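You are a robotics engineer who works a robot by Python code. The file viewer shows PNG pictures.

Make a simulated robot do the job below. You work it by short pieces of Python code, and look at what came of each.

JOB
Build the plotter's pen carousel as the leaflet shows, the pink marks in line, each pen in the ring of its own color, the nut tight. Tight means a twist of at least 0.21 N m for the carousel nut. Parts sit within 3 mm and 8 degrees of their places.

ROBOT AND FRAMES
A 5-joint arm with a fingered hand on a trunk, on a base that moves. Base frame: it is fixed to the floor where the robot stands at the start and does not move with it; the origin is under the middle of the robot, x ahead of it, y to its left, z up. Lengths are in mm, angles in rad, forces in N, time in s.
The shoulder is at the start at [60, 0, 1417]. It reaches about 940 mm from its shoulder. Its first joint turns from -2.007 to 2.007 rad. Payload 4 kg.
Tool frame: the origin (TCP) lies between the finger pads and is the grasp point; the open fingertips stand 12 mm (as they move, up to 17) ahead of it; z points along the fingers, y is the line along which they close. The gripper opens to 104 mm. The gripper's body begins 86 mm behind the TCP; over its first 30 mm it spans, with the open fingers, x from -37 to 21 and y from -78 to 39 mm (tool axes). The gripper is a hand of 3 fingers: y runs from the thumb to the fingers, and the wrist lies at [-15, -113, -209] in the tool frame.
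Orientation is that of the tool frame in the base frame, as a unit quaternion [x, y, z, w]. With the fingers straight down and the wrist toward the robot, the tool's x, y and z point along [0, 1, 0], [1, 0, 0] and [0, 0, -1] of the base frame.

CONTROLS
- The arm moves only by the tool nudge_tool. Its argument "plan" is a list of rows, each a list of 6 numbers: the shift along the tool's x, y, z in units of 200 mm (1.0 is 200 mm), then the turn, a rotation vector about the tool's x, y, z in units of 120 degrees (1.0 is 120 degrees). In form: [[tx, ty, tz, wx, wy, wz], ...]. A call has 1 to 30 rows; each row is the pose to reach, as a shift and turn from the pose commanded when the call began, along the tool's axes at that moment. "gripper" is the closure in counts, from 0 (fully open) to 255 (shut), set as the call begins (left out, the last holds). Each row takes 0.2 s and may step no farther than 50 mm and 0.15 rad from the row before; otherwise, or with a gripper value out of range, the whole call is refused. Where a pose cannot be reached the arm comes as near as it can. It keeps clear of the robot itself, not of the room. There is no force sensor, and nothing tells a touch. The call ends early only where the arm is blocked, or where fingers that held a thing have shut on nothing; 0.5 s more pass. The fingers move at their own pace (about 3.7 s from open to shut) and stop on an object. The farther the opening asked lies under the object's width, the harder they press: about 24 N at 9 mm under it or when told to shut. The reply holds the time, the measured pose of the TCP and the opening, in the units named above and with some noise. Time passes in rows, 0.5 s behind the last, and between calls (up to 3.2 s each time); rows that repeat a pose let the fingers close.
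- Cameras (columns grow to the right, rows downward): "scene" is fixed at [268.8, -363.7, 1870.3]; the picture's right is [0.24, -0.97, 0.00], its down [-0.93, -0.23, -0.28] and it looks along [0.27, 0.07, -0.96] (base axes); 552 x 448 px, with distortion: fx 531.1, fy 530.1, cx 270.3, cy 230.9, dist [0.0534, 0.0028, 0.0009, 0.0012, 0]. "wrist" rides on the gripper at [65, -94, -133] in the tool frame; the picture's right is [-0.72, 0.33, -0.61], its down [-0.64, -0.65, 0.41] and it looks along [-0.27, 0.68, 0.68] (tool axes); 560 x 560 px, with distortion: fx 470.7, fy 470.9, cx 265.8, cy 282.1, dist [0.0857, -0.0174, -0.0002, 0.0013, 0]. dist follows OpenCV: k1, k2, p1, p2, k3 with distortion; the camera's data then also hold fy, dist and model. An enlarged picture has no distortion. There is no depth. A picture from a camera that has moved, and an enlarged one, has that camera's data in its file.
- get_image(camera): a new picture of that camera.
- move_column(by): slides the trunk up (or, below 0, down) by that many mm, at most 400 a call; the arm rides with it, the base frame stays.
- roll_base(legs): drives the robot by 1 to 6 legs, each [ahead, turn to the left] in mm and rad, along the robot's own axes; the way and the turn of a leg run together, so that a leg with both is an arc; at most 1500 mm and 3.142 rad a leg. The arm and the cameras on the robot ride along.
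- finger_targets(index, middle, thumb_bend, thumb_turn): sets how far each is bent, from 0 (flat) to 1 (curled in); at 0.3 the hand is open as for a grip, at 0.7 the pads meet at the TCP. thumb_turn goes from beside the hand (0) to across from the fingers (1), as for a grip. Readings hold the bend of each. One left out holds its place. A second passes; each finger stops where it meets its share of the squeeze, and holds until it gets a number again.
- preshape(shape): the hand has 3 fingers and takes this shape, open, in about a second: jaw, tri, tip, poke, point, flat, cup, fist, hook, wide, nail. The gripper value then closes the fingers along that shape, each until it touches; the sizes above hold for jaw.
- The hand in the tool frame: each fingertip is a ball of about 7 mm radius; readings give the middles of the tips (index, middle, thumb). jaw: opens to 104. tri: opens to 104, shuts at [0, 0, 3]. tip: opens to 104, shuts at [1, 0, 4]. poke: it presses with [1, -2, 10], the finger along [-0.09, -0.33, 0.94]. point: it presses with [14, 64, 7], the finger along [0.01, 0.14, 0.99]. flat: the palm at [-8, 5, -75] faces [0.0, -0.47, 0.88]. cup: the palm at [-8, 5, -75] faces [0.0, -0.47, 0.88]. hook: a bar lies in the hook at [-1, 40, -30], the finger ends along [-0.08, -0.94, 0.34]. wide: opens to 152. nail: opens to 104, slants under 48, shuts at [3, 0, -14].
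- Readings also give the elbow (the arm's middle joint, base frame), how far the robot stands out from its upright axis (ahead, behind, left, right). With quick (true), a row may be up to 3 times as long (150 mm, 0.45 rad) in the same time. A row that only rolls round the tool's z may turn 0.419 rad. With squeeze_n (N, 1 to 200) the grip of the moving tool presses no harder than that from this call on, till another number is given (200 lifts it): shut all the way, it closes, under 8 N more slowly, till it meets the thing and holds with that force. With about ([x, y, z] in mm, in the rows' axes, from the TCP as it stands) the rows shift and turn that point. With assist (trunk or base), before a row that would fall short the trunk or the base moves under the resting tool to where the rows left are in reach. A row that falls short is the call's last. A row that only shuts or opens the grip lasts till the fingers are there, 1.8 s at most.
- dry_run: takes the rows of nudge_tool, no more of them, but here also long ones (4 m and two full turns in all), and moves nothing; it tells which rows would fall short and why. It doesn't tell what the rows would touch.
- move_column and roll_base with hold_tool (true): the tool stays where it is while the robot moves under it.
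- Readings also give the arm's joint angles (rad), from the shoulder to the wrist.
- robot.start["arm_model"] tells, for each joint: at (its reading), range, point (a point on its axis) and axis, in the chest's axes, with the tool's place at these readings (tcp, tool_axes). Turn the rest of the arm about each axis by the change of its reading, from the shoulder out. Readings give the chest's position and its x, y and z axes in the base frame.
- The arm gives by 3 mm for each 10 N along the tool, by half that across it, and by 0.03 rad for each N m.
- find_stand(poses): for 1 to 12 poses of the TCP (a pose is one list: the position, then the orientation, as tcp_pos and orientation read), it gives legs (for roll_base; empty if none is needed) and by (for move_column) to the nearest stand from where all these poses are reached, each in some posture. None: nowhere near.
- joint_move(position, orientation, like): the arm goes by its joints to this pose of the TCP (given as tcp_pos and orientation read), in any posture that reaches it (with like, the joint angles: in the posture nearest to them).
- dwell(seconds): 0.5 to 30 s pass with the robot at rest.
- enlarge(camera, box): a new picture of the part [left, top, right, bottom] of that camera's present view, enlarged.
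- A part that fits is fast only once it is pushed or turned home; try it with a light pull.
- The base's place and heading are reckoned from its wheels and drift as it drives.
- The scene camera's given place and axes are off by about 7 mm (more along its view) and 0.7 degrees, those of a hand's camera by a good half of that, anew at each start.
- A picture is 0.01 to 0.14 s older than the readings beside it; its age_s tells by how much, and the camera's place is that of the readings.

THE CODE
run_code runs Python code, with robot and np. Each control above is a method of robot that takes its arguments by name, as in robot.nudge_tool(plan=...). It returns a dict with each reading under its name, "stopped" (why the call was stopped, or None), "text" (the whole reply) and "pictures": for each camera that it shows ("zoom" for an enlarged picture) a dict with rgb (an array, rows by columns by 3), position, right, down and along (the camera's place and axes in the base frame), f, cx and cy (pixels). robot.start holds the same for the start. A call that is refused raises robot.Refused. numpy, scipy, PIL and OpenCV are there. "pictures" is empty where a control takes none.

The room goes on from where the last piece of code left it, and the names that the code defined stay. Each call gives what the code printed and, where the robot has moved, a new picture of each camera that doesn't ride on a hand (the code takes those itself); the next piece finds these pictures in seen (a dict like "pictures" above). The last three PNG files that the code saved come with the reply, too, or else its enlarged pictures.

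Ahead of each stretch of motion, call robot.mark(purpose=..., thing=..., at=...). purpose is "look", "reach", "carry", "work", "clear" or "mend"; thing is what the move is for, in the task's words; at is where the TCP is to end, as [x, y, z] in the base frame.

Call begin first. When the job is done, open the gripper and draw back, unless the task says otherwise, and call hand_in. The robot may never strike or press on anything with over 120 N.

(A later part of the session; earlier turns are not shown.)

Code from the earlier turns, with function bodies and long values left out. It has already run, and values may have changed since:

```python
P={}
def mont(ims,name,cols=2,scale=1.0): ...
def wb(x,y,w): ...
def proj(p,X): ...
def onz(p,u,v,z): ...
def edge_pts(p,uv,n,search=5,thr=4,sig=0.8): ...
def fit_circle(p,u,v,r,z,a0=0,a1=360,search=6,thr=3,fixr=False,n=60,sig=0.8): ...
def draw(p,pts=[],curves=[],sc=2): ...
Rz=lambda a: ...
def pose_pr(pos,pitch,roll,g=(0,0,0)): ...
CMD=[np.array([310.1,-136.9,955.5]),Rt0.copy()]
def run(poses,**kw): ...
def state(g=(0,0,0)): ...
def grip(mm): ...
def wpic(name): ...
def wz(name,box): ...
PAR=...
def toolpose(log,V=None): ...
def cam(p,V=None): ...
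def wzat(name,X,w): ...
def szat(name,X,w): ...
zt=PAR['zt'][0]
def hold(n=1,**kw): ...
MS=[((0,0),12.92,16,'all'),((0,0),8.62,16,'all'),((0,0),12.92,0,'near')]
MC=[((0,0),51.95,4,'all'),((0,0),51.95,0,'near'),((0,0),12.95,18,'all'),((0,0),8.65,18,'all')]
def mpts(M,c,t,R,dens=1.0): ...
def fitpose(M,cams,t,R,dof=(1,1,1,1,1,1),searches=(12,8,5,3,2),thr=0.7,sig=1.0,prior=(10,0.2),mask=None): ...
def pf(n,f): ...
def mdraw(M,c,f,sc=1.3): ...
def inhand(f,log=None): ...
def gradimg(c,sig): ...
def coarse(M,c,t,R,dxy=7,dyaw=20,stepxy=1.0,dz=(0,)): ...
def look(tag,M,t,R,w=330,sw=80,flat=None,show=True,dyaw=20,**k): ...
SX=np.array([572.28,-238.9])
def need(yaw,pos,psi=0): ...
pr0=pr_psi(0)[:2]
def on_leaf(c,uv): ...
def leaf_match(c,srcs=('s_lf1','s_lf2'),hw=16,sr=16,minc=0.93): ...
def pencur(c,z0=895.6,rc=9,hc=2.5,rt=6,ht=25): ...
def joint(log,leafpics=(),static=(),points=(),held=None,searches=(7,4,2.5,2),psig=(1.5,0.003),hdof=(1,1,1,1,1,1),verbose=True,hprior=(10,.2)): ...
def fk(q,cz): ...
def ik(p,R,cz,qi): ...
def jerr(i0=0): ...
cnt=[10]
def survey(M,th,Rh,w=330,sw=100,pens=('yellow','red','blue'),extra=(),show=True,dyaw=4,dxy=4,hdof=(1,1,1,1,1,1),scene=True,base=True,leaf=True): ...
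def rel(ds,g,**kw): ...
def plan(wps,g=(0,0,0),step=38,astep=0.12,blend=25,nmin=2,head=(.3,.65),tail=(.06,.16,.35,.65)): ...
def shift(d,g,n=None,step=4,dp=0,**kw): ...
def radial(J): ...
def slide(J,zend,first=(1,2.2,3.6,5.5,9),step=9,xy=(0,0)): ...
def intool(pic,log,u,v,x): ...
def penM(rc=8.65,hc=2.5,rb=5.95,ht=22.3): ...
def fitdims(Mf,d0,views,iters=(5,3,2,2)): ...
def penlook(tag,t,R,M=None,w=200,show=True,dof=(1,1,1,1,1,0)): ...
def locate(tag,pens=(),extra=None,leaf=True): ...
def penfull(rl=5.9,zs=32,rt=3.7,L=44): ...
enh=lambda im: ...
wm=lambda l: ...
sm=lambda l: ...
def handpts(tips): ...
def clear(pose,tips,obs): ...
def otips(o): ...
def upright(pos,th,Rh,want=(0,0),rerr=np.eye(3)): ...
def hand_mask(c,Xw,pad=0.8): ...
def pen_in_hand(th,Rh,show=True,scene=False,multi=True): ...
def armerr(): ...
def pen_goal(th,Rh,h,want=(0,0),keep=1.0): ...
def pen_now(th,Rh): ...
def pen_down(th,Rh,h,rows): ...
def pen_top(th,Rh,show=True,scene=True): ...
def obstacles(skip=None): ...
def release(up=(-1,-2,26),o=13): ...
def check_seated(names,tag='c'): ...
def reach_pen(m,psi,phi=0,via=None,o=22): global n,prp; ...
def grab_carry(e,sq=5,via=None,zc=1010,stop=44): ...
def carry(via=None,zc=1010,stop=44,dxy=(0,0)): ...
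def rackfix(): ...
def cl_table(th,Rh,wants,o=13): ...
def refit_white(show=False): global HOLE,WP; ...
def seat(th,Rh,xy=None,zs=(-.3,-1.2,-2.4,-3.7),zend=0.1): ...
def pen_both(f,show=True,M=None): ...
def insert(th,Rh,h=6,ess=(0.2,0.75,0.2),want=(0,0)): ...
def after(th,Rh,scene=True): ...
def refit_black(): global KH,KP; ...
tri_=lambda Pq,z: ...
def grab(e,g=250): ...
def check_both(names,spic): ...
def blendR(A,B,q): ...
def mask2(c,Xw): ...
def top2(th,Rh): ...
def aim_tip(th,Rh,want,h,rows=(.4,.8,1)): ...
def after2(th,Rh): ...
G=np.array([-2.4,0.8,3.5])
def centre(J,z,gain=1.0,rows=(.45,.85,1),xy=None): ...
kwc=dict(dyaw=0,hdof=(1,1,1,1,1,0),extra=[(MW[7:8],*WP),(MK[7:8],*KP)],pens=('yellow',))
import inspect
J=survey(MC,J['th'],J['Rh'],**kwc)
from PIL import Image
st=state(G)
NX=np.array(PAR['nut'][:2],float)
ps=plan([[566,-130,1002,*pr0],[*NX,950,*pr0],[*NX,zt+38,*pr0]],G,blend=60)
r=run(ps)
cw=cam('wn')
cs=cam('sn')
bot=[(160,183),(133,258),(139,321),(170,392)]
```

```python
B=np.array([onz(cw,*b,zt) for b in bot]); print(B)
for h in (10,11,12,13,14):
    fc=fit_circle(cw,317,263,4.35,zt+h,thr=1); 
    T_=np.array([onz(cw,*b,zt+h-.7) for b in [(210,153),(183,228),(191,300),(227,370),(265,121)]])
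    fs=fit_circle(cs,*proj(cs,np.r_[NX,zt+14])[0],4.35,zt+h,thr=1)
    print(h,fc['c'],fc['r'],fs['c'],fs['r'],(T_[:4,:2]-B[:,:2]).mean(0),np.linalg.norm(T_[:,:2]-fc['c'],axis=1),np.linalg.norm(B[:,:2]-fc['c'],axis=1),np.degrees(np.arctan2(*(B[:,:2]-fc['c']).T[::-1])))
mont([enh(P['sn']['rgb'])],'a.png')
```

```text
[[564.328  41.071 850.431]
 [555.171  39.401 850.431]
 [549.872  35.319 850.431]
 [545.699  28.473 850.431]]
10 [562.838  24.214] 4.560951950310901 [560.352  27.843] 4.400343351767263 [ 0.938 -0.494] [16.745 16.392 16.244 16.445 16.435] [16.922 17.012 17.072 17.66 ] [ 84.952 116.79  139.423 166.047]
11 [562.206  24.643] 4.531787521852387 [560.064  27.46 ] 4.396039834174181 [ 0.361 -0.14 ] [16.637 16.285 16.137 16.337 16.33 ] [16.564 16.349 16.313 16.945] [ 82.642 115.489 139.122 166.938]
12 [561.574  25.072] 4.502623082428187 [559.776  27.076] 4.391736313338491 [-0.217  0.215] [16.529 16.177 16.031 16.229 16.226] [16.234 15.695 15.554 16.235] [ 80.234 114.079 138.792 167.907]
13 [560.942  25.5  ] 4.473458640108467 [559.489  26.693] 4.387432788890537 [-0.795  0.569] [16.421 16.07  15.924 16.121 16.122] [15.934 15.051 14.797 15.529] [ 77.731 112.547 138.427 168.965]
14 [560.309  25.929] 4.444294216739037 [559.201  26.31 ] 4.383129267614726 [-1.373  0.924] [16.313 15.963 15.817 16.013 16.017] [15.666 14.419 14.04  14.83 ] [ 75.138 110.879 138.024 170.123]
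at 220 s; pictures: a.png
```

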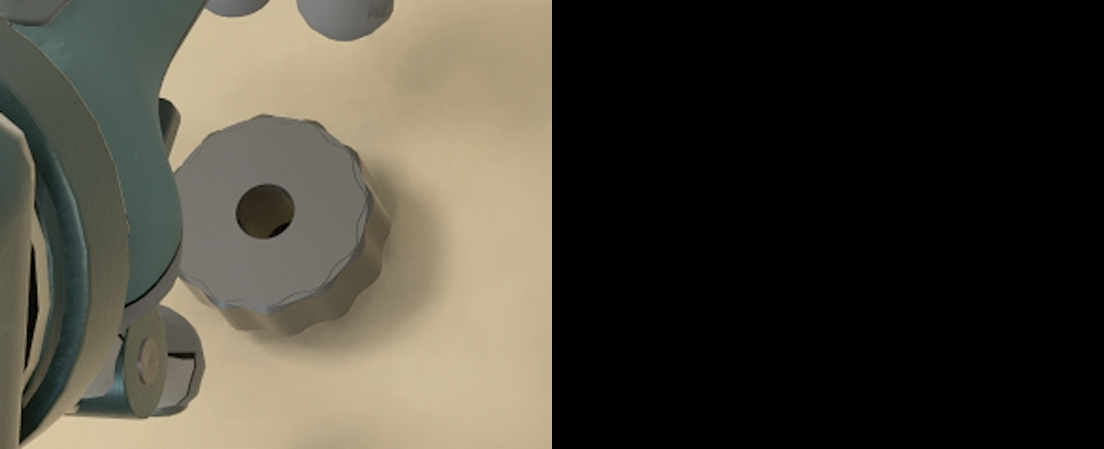

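```python
_mpts0=mpts
def mpts(M,c,t,R,dens=1.0):
    if all(len(m)==4 for m in M): return _mpts0(M,c,t,R,dens)
    X=[];Tg=[];I=[]; v=R.T@(c['position']-t)
    for j,m in enumerate(M):
        if len(m)==4: x,tg,i=_mpts0([m],c,t,R,dens)
        else:
            cc,r,z,vis,amp=m; a=np.linspace(0,2*np.pi,int(120*dens),endpoint=False); av=np.arctan2(v[1],v[0]); dv=np.hypot(v[0],v[1])
            if vis=='near': a=a[np.cos(a-av)>r/dv+0.2]
            if vis=='far': a=a[np.cos(a-av)<r/dv-0.2]
            rr=r+amp*np.cos(12*a); dr=-12*amp*np.sin(12*a)
            x=np.stack([rr*np.cos(a),rr*np.sin(a),z+0*a],1); tg=np.stack([dr*np.cos(a)-rr*np.sin(a),dr*np.sin(a)+rr*np.cos(a),0*a],1); tg/=np.linalg.norm(tg,axis=1)[:,None]
        X.append(x);Tg.append(tg);I+=[j]*len(x)
    return np.concatenate(X),np.concatenate(Tg),np.array(I)
def mknut(h=12,r=15.6,amp=.4,rh=4.4,ch=.7): return [((0,0),rh,h,'all'),((0,0),r,h-ch,'far',amp),((0,0),r,0,'near',amp)]
res=[]
for h in (11,11.5,12,12.5,13):
  for r_,amp in ((15.4,.4),(15.6,.4),(15.5,.5),(15.8,.4)):
    M=mknut(h,r_,amp)
    fs=max((fitpose(M,[cs],[559.8,27,zt],Rz(np.radians(y)),dof=(1,1,0,0,0,1),searches=(5,3,2)) for y in (12,20,28)),key=lambda f:f['n']-f['rms'])
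    fw=fitpose(M,[cw],[561.5,25,zt],fs['R'],dof=(1,1,1,0,0,1),searches=(9,5,3,2))
    print(h,r_,amp,'scene',fs['t'],round(fs['yaw'],1),fs['n'],fs['N'],round(fs['rms'],2),'wrist',fw['t'],round(fw['yaw'],1),fw['n'],fw['N'],round(fw['rms'],2)); res.append((fs['n']+fw['n'],M,fs,fw))
_,M,fs,fw=max(res,key=lambda r:r[0]); print(M)
mont([enh(mdraw(M,cw,fw)),enh(mdraw(M,cs,fs))],'a.png')
```

```text
11 15.4 0.4 scene [560.075  27.422 850.431] 20.4 109 131 0.44 wrist [558.891  26.894 855.667] 21.1 106 132 0.44
11 15.6 0.4 scene [560.067  27.472 850.431] 21.4 119 128 0.49 wrist [559.699  26.345 854.383] 21.4 97 134 0.43
11 15.5 0.5 scene [560.069  27.433 850.431] 21.4 111 129 0.37 wrist [559.349  26.579 854.918] 21.3 98 128 0.34
11 15.8 0.4 scene [560.049  27.469 850.431] 17.8 80 126 0.41 wrist [560.834  25.598 852.53 ] 21.4 101 133 0.59
11.5 15.4 0.4 scene [559.969  27.301 850.431] 21.2 112 129 0.44 wrist [559.631  26.391 854.051] 21.0 99 133 0.47
11.5 15.6 0.4 scene [559.953  27.308 850.431] 21.3 91 128 0.43 wrist [560.597  25.77  852.575] 21.3 105 133 0.6
11.5 15.5 0.5 scene [560.028  27.383 850.431] 21.2 104 125 0.54 wrist [560.176  26.024 853.219] 21.2 102 132 0.46
11.5 15.8 0.4 scene [559.917  27.278 850.431] 15.6 81 124 0.41 wrist [561.348  25.21  851.395] 21.4 83 135 0.57
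12 15.4 0.4 scene [559.9    27.181 850.431] 20.2 107 128 0.63 wrist [560.387  25.958 852.678] 21.2 77 129 0.6
12 15.6 0.4 scene [559.8    27.105 850.431] 17.1 83 126 0.42 wrist [561.391  25.255 850.993] 21.4 81 130 0.59
12 15.5 0.5 scene [559.797  27.095 850.431] 18.4 89 127 0.48 wrist [561.114  25.404 851.38 ] 21.3 81 129 0.53
12 15.8 0.4 scene [559.765  27.078 850.431] 12.3 92 124 0.43 wrist [562.123  24.701 849.81 ] 21.0 84 133 0.51
12.5 15.4 0.4 scene [559.72   26.951 850.431] 20.6 96 124 0.57 wrist [560.927  25.599 851.617] 21.2 77 130 0.54
12.5 15.6 0.4 scene [559.629  26.894 850.431] 10.3 87 124 0.45 wrist [559.326  26.597 853.49 ] 12.1 73 132 0.39
12.5 15.5 0.5 scene [559.662  26.906 850.431] 17.0 82 126 0.4 wrist [561.85   24.885 849.89 ] 21.1 63 133 0.54
12.5 15.8 0.4 scene [559.628  26.895 850.431] 12.5 88 126 0.39 wrist [563.191  23.962 847.691] 21.0 75 133 0.5
13 15.4 0.4 scene [559.496  26.701 850.431] 30.3 89 124 0.45 wrist [557.899  27.512 855.304] 28.9 85 136 0.44
13 15.6 0.4 scene [559.473  26.642 850.431] 23.0 93 126 0.53 wrist [562.635  24.43  848.566] 21.2 73 122 0.5
13 15.5 0.5 scene [559.479  26.691 850.431] 11.6 88 122 0.44 wrist [559.858  26.23  852.165] 13.1 81 132 0.47
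13 15.8 0.4 scene [559.385  26.673 850.431] 17.6 101 128 0.53 wrist [563.643  23.743 846.907] 21.1 75 125 0.48
[((0, 0), 4.4, 11, 'all'), ((0, 0), 15.6, 10.3, 'far', 0.4), ((0, 0), 15.6, 0, 'near', 0.4)]
at 220 s; pictures: a.png
```

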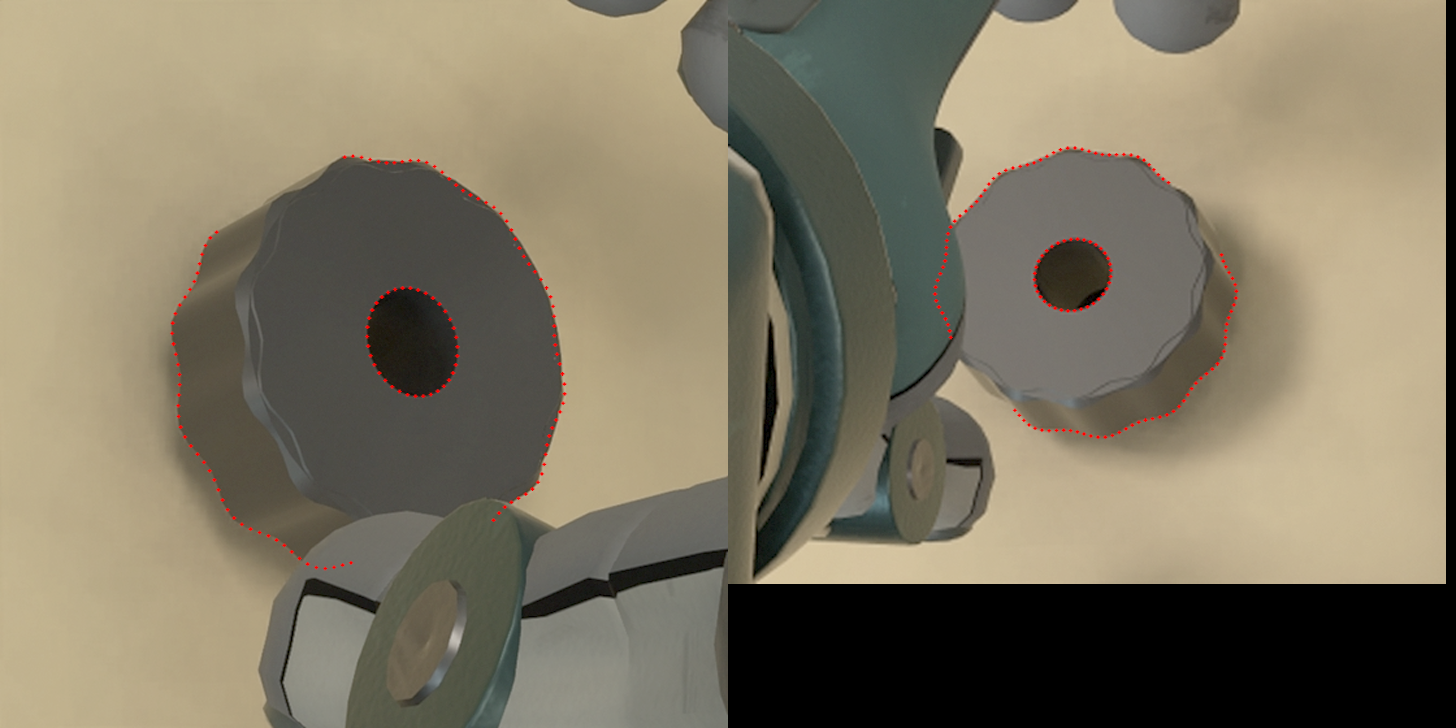

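```python
ims=[]
for b in ([408,160,448,194],[452,168,478,190],[284,136,320,166]):
    ims.append(enh(robot.enlarge(camera='scene',box=b)['pictures']['zoom']['rgb']))
szat('sn2',[559.2,26.3,zt+14],12); ims.append(enh(enh(P['sn2']['rgb'])))
mont(ims,'a.png')
wzat('wn2',[559.5,26.3,zt+8],330)
mont([enh(P['wn2']['rgb']),enh(robot.get_image(camera='wrist')['pictures']['wrist']['rgb'])],'b.png')
```

```text
at 220 s; pictures: a.png, b.png
```

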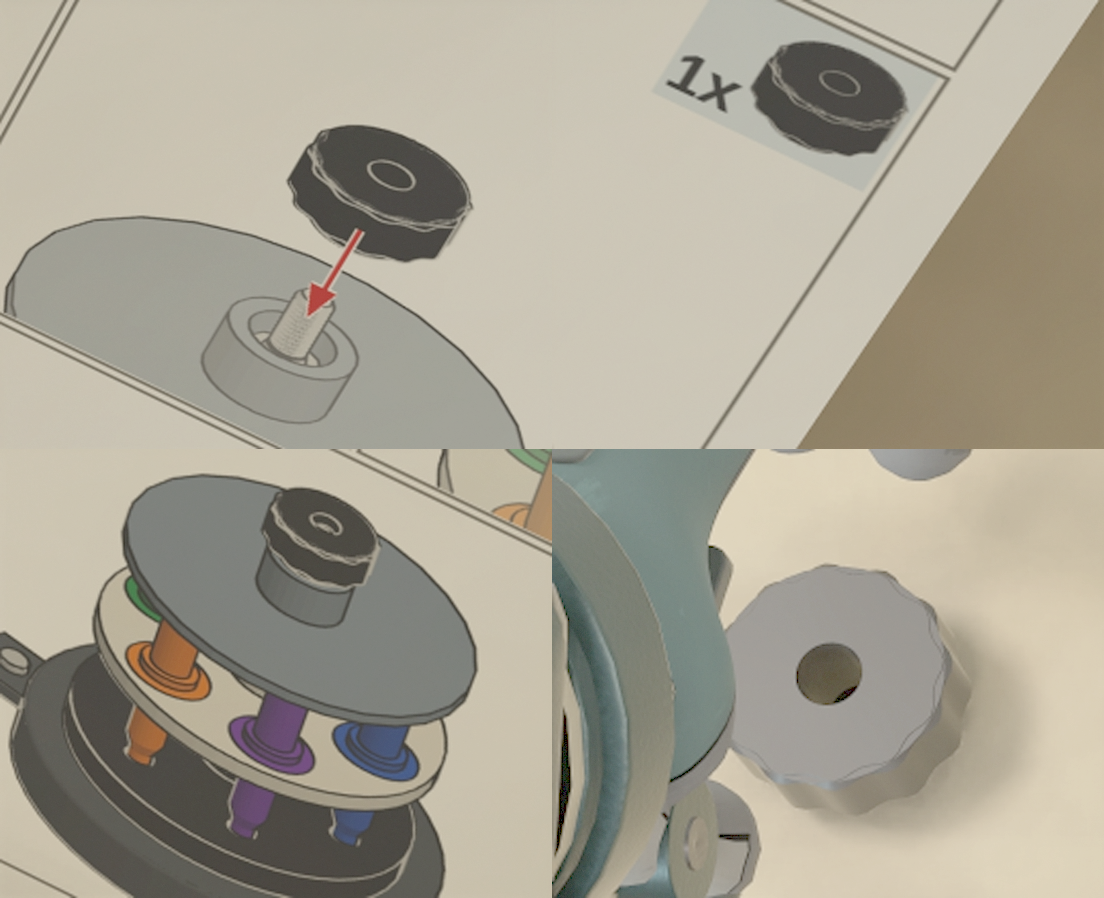

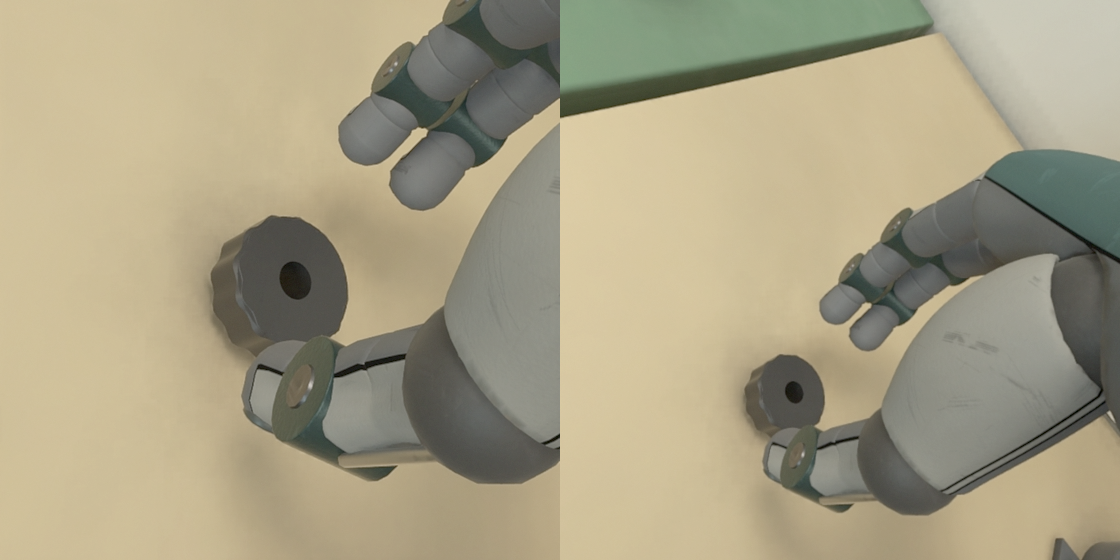

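```python
MN=[((0,0),4.4,14,'all'),((0,0),15.55,13.3,'far',.45),((0,0),15.55,3,'near',.45)]
ps=plan([[559.7,26.3,860.0,*pr0]],G,step=14,tail=(.12,.35,.7)); print(len(ps)); r=run(ps)
fw,fs=look('n1',MN,[559.5,26.4,zt],Rz(np.radians(21.3)),w=200,sw=40,flat=zt,dyaw=0,dof=(1,1,1,0,0,1),dz=(-2,0,2),dxy=4)
```

```text
5
t 221.2 stopped None tcp [558.5  27.3 863.6] err [-0.335 -1.377  0.1  ] rot [-0.078 -0.244 -0.109] open 45.3 bend [0.53, 0.53, 0.53, 1.0] tips [[6.2, 30.3, 3.8], [-11.0, 30.3, 4.2], [0.2, -31.2, 3.0]] chest [-0.5, 0.4, 1243.0]
wrist [559.475  26.064 851.594] yaw 21.25 tilt [0. 0.] 105 139 0.34
scene [559.225  26.331 850.431] yaw 21.22 tilt [0. 0.] 98 112 0.4
origin in tool [-1.937  0.732 11.959] tips r [30.653 30.909 32.022] z [8.216 7.828 8.89 ]
at 221 s; pictures: scene, a.png
```

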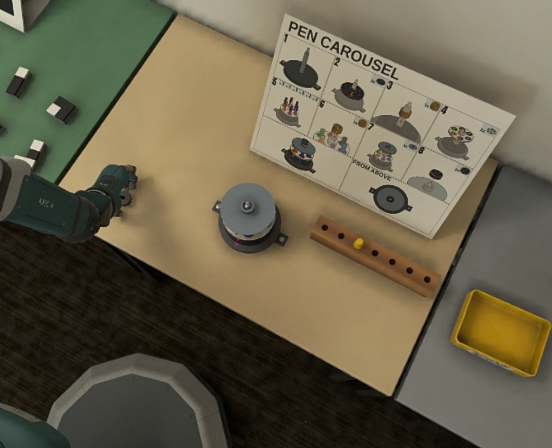

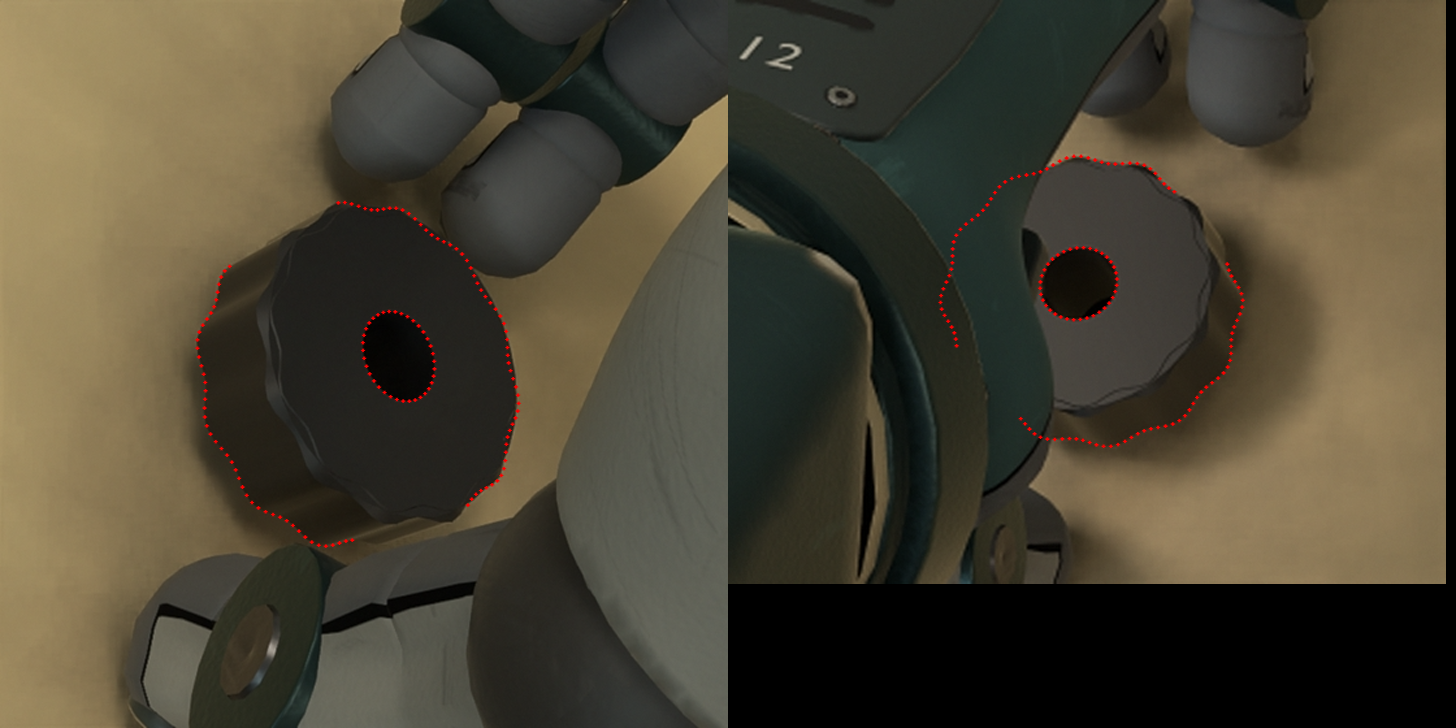

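```python
r=hold(2,gripper=255,squeeze_n=10)
fw,fs=look('n2',MN,fw['t'],fw['R'],w=200,sw=40,flat=zt,dyaw=4,dof=(1,1,1,1,1,1),dz=(-2,0,2),dxy=4)
```

```text
t 222.9 stopped None tcp [558.4  27.3 863.7] err [-0.435 -1.377  0.2  ] rot [-0.078 -0.244 -0.109] open 26.3 bend [0.6, 0.61, 0.6, 1.0] tips [[5.5, 19.4, 3.9], [-11.2, 19.6, 2.9], [0.3, -19.7, 1.2]] chest [-0.5, 0.4, 1243.0]
wrist [560.35   26.273 852.225] yaw 19.28 tilt [1.103 0.993] 88 122 0.37
scene [560.574  26.872 850.431] yaw 18.93 tilt [0. 0.] 84 107 0.43
origin in tool [-1.752  1.663 11.38 ] tips r [18.959 20.173 21.663] z [7.981 8.716 9.743]
at 223 s; pictures: scene, a.png
```

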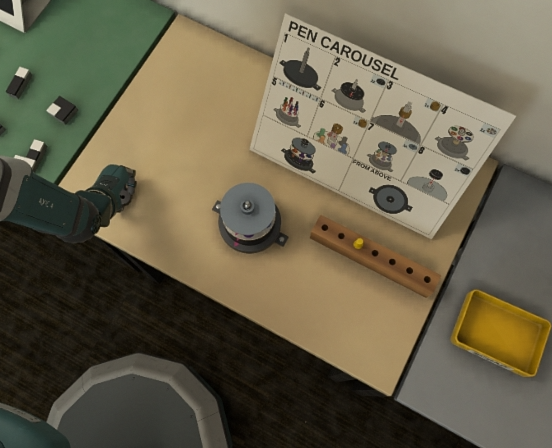

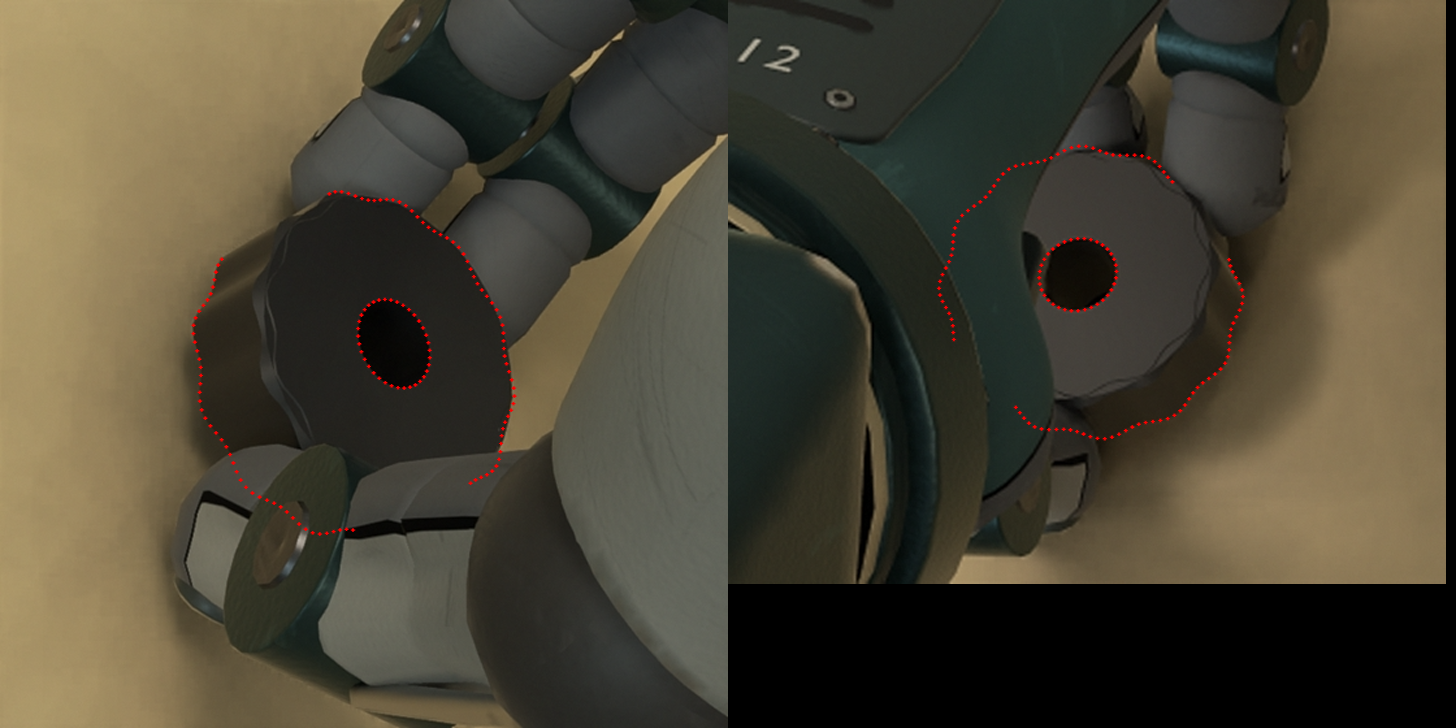

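```python
th,Rh=inhand(fw); st=state(th)
robot.mark(purpose='carry',thing='carousel nut onto the stud',at=[float(v) for v in pose_pr([*SX,973],*pr0,th)[0]])
ps=plan([[*st[:2],st[2]+18,*pr0],[st[0]+1,st[1]-12,st[2]+45,*pr0]],th,step=20,tail=(.6,)); print(len(ps)); r=run(ps)
fw,fs=look('n3',MN,CMD[0]+CMD[1]@th,CMD[1]@Rh,w=200,sw=40,dyaw=4,dof=(1,1,1,1,1,1),dz=(-2,0,2),dxy=4)
```

```text
4
t 224.2 stopped None tcp [561.1  18.3 907.7] err [ 1.224  1.582 -0.8  ] rot [ 0.162 -0.162 -0.032] open 26.3 bend [0.6, 0.61, 0.6, 1.0] tips [[5.5, 19.4, 3.9], [-11.2, 19.6, 2.9], [0.3, -19.7, 1.2]] chest [-0.5, 0.4, 1243.0]
wrist [562.281  15.562 896.59 ] yaw 17.71 tilt [0.907 0.86 ] 85 124 0.33
scene [561.163  16.239 896.59 ] yaw 17.5 tilt [0.91  0.856] 90 108 0.43
origin in tool [-1.969  1.771 11.509] tips r [18.971 20.01  21.748] z [8.035 8.764 9.972]
at 224 s; pictures: scene, a.png
```

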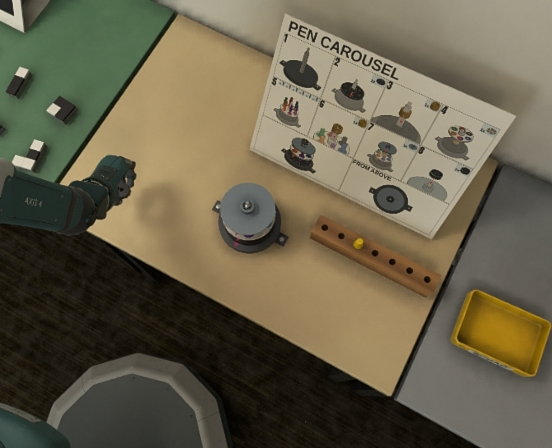

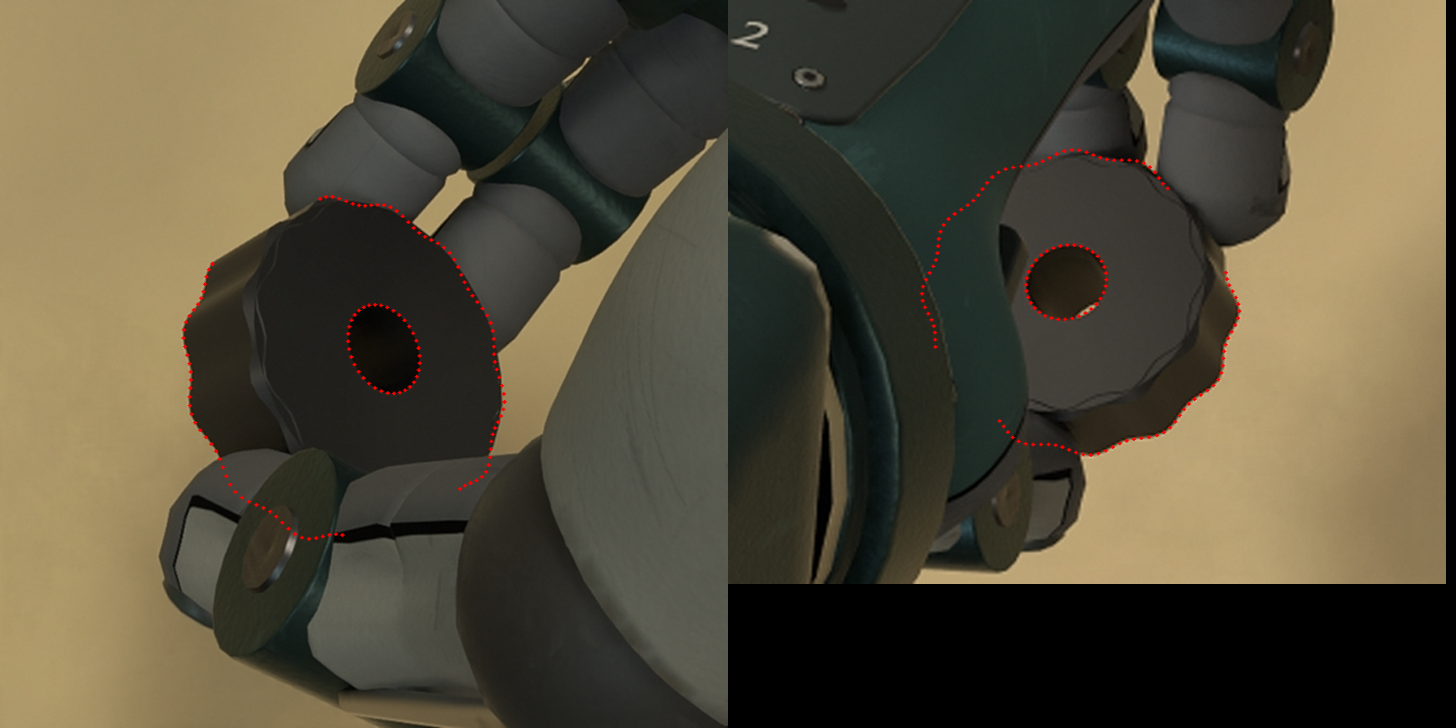

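```python
th,Rh=inhand(fw); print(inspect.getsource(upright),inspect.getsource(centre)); print(kwc['pens'],len(kwc['extra']))
ps=plan([[565,-80,1000,*pr0],[*SX,1000,*pr0],[SX[0],SX[1]-.5,985,*pr0]],th,blend=[60,14]); print(len(ps)); r=run(ps)
CP=(np.array([571.8,-239.1,944.4]),np.eye(3))
kwn=dict(dyaw=4,hdof=(1,1,1,1,1,1),extra=kwc['extra'],pens=('yellow',),w=200,sw=50)
J=survey(MN,th,Rh,**kwn)
```

```text
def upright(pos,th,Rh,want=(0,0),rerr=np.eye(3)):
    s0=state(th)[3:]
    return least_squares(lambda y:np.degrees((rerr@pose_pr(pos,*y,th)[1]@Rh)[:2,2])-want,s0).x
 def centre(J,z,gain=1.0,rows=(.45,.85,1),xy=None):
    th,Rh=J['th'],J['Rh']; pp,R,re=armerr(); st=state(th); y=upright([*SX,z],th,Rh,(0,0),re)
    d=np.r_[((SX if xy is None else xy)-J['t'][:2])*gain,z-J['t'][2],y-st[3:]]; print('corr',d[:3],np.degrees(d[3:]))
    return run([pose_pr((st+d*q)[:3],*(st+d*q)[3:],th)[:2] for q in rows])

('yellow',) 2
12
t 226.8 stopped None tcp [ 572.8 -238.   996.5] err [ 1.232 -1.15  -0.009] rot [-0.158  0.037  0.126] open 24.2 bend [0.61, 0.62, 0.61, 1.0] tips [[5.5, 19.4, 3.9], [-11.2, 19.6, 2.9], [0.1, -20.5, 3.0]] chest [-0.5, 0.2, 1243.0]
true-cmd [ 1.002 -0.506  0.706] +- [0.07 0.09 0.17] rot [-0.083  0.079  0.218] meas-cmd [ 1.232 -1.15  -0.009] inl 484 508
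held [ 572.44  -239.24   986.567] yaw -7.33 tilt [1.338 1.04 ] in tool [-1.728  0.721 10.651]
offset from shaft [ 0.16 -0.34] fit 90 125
at 227 s; pictures: scene, a.png
```

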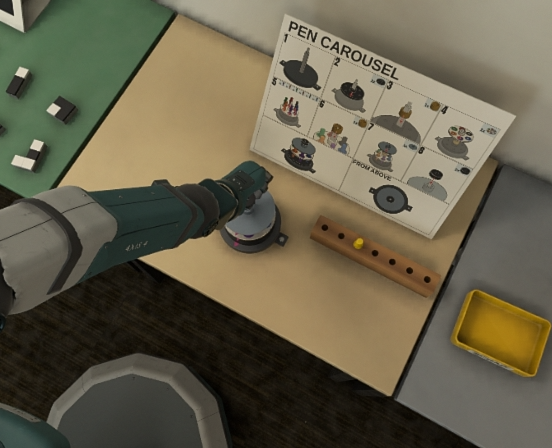

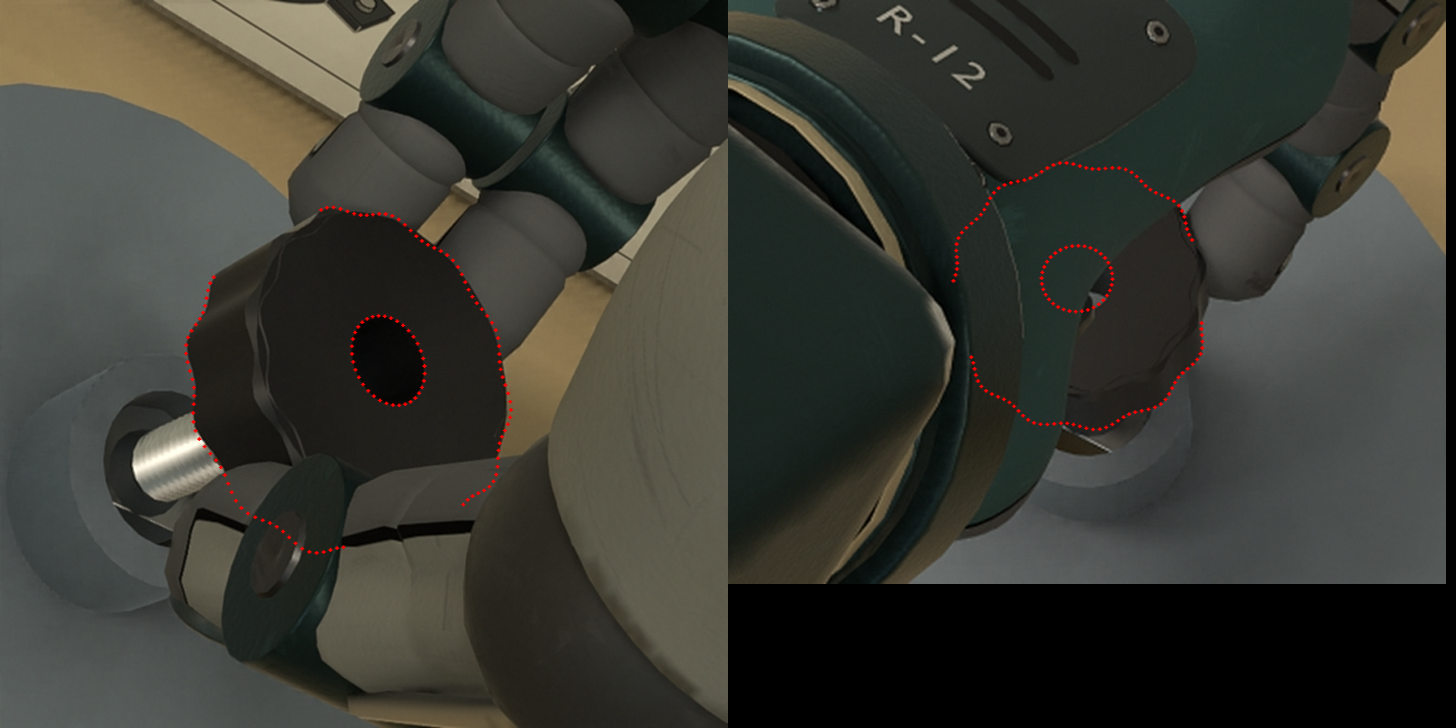

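```python
r=centre(J,978.2,gain=.7)
kwn['extra']=list(kwc['extra'])+[(MC,*CP)]
J=survey(MN,J['th'],J['Rh'],**dict(kwn,extra=kwc['extra']))
f=fitpose(MC,[cam('wb'+str(cnt[0])),cam('scar')],*CP,dof=(1,1,1,1,1,0),searches=(7,5,3,2)); pf('cover',f)
f=fitpose(MC,[cam('scar')],*CP,dof=(1,1,0,0,0,0),searches=(7,5,3,2)); pf('cover scene',f)
f2=fitpose(MC,[cam('wb'+str(cnt[0]))],*CP,dof=(1,1,1,0,0,0),searches=(7,5,3,2)); pf('cover wrist',f2)
```

```text
corr [-0.112  0.238 -8.367] [-0.765  2.49 ]
t 227.7 stopped None tcp [ 571.7 -236.6  989.1] err [0.431 0.201 0.926] rot [-0.207 -0.158 -0.055] open 24.2 bend [0.61, 0.62, 0.61, 1.0] tips [[5.5, 19.4, 3.9], [-11.2, 19.6, 2.9], [0.1, -20.5, 3.0]] chest [-0.4, 0.3, 1243.0]
true-cmd [0.491 0.591 1.19 ] +- [0.07 0.09 0.19] rot [-0.099 -0.106  0.212] meas-cmd [0.431 0.201 0.926] inl 452 473
held [ 571.795 -238.018  978.676] yaw -10.72 tilt [0.08  0.353] in tool [-1.852  0.724 10.657]
offset from shaft [-0.485  0.882] fit 87 123
cover [ 571.393 -239.013  944.396] yaw 0.0 tilt [0.602 0.14 ] 338 465 0.53
cover scene [ 571.335 -238.767  944.4  ] yaw 0.0 tilt [0. 0.] 165 257 0.55
cover wrist [ 571.762 -239.495  943.448] yaw 0.0 tilt [0. 0.] 164 204 0.42
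at 228 s; pictures: scene, a.png
```

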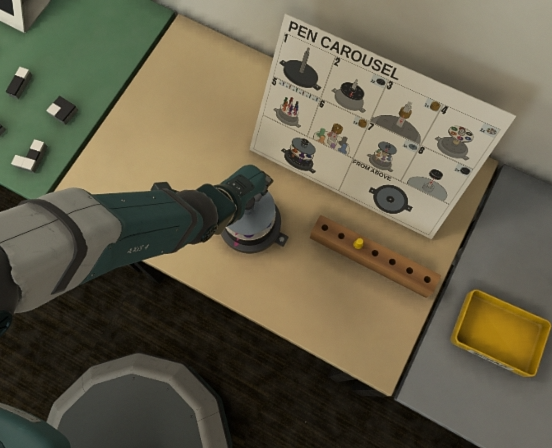

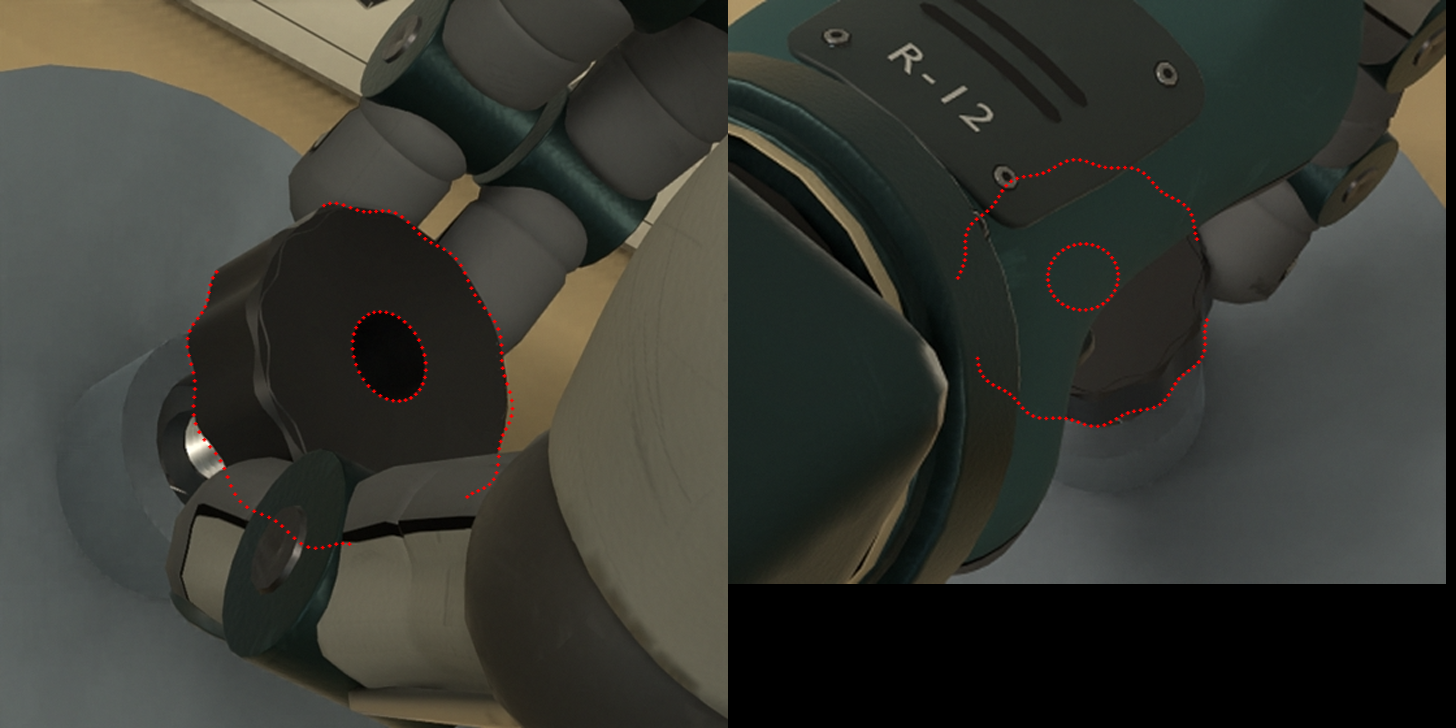

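```python
c=cam('scar'); fc=fit_circle(c,*proj(c,np.r_[SX,975.2])[0],3.3,975.2,thr=1,search=3); print('stud top',fc['c'],fc['r'],fc['n'])
MT=[((0,0),3.9,(958,968),'side'),((0,0),3.9,956.7,'near')]
c=cam('w'+str(cnt[0]-1)); f=fitpose(MT,[c],[*SX,0],np.eye(3),dof=(1,1,0,0,0,0),searches=(7,5,3,2)); pf('stud',f)
r=rel([[.2,-.4,-.8],[.33,-.68,-1.8],[.35,-.72,-2.3]],J['th'])
kwn['extra']=kwc['extra']
J=survey(MN,J['th'],J['Rh'],**kwn)
```

```text
stud top [ 572.299 -238.674] 2.972555406524468 60
stud [ 571.427 -237.642    0.   ] yaw 0.0 tilt [0. 0.] 31 39 0.49
t 228.5 stopped None tcp [ 571.1 -237.7  985.7] err [-0.521 -0.179 -0.174] rot [-0.207 -0.158 -0.005] open 24.2 bend [0.61, 0.61, 0.61, 1.0] tips [[5.5, 19.4, 3.9], [-11.2, 19.6, 2.9], [0.1, -20.5, 3.0]] chest [-0.5, 0.3, 1243.0]
true-cmd [-0.557  0.37   0.369] +- [0.07 0.09 0.18] rot [-0.074 -0.152  0.092] meas-cmd [-0.521 -0.179 -0.174] inl 441 475
held [ 571.448 -239.075  975.121] yaw -11.07 tilt [-0.492 -0.501] in tool [-1.804  1.079 11.096]
offset from shaft [-0.832 -0.175] fit 86 123
at 229 s; pictures: scene, a.png
```

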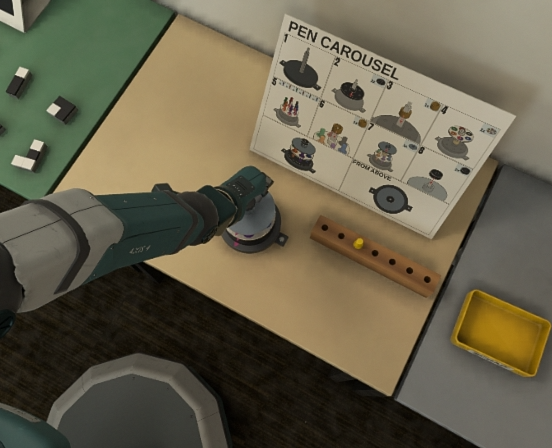

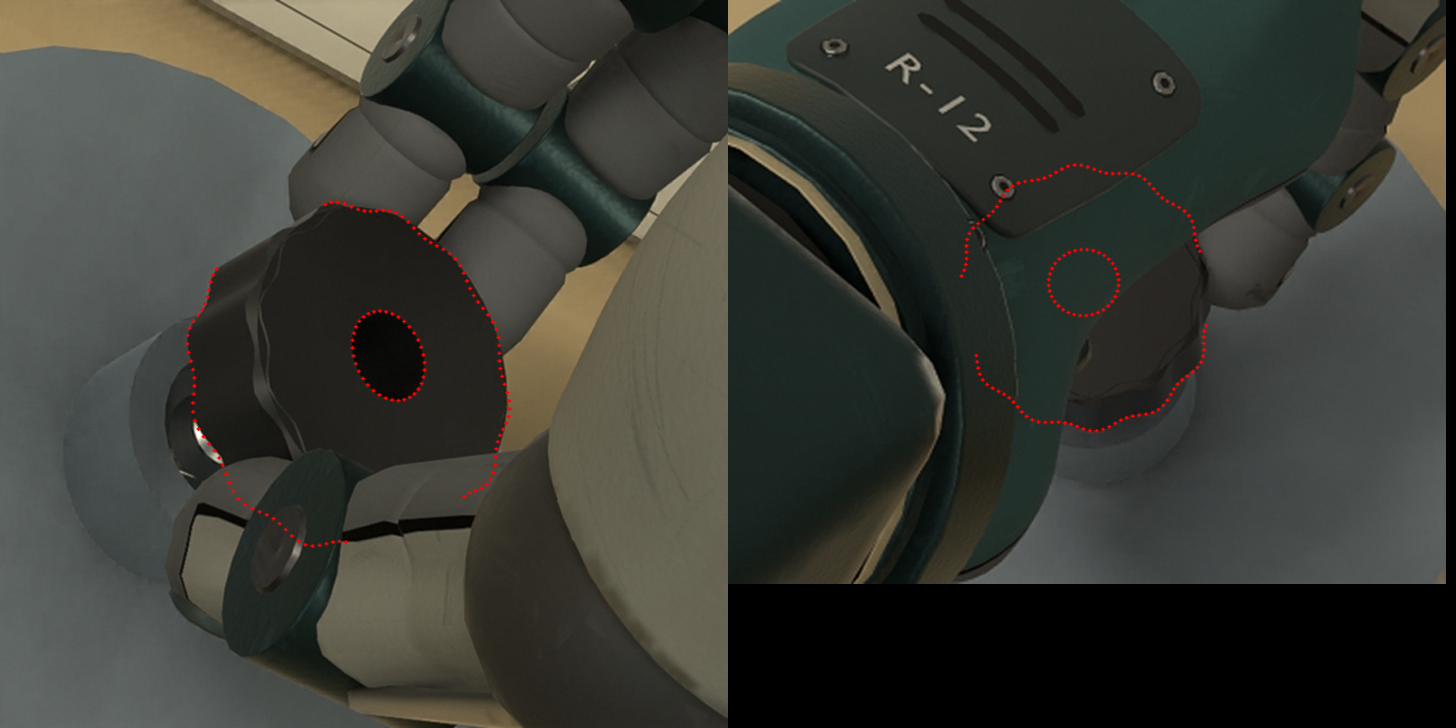

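```python
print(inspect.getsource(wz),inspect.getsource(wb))
def holeuv(k):
    c=cam(k); pp,Rr=toolpose(P[k]['log']); X=pp+Rr@(J['th']+J['Rh']@[0,0,14]); fc=fit_circle(c,*proj(c,X)[0],4.4,X[2],thr=.7); X=np.r_[fc['c'],X[2]]
    o=Rr.T@(c['position']-pp); d=Rr.T@(X-pp)-o; return (o+d*(-3.3-o[2])/d[2]).round(2),round(fc['r'],3)
print(holeuv('w'+str(cnt[0]-1)),holeuv('w'+str(cnt[0])))
r=rel([[.35,.1,-.5],[.5,.15,-1.4],[.5,.15,-2.4],[.5,.15,-3.2]],J['th'])
J=survey(MN,J['th'],J['Rh'],**kwn); print(holeuv('w'+str(cnt[0])))
```

```text
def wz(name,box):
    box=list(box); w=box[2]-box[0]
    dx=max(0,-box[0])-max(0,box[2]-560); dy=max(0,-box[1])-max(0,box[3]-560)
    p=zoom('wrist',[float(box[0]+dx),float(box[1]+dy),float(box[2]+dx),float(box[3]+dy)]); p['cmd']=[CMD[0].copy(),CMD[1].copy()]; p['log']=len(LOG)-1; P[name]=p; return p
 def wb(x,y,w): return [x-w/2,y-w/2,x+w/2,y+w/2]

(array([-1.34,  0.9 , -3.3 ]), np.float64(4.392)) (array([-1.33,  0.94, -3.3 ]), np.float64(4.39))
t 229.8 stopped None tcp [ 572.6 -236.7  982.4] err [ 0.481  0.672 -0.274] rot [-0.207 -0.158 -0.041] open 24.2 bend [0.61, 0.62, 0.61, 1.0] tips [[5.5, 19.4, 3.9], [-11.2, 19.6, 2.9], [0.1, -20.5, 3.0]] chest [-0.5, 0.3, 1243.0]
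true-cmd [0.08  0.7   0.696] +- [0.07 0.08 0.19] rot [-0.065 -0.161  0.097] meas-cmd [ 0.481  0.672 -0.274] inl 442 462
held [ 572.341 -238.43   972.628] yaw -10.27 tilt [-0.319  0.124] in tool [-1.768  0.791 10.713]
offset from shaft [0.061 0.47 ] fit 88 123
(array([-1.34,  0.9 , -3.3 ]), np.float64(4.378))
at 230 s; pictures: scene, a.png
```

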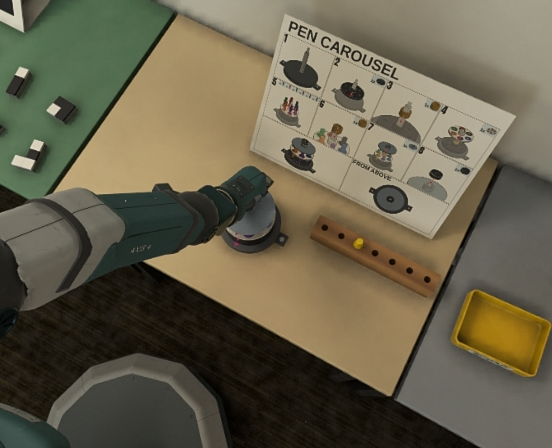

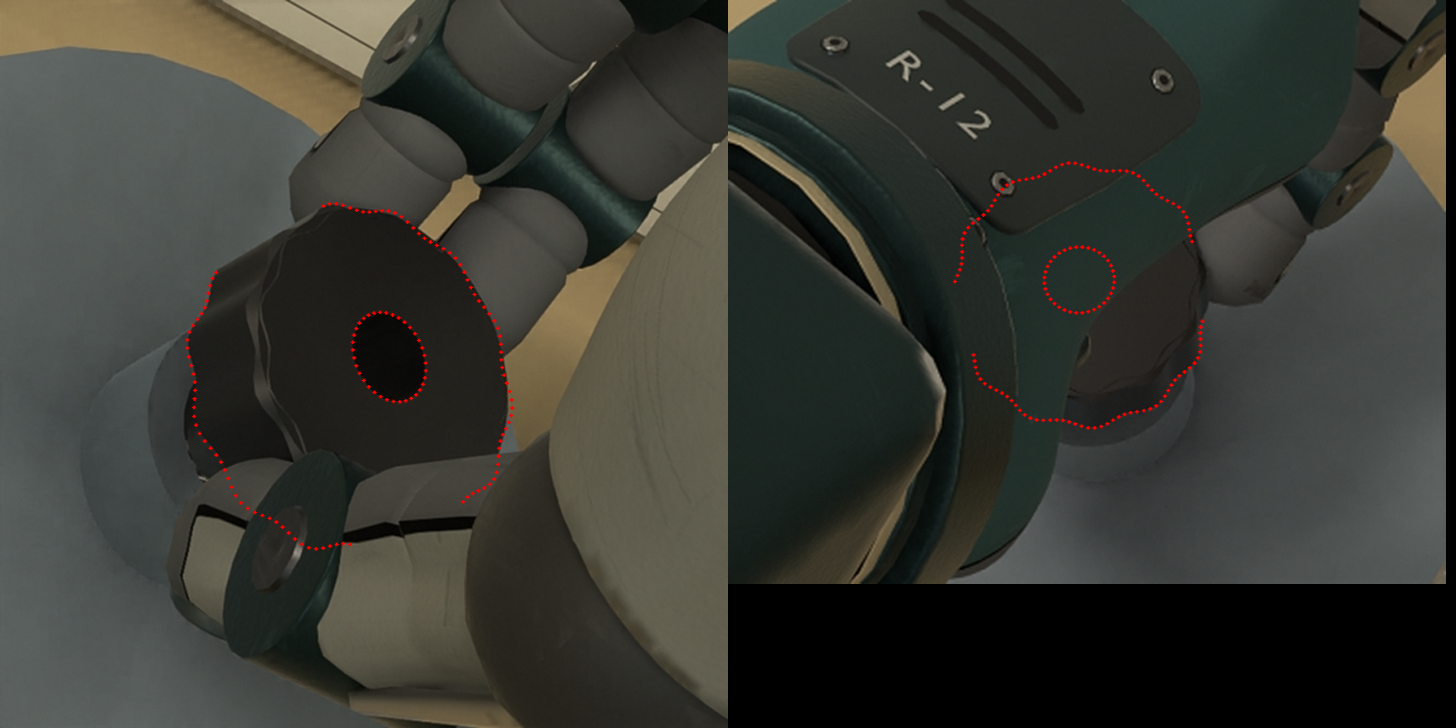

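```python
r=rel([[0,-.1,-1],[0,-.2,-2.4],[0,-.2,-3.6]],J['th'])
J=survey(MN,J['th'],J['Rh'],**kwn); print(holeuv('w'+str(cnt[0])))
```

```text
t 230.7 stopped None tcp [ 572.5 -236.7  979.3] err [0.38  0.872 0.226] rot [-0.207 -0.158 -0.023] open 24.7 bend [0.61, 0.61, 0.61, 1.0] tips [[5.5, 19.4, 3.9], [-11.2, 19.6, 2.9], [0.1, -20.5, 3.0]] chest [-0.6, 0.2, 1243.0]
true-cmd [-0.187  0.65   1.282] +- [0.07 0.08 0.19] rot [-0.045 -0.135  0.101] meas-cmd [0.38  0.872 0.226] inl 440 469
held [ 572.04  -238.934  969.351] yaw -10.61 tilt [ 0.357 -0.14 ] in tool [-2.016  0.884 10.97 ]
offset from shaft [-0.24  -0.034] fit 84 121
(array([-1.44,  0.97, -3.3 ]), np.float64(4.378))
at 231 s; pictures: scene, a.png
```

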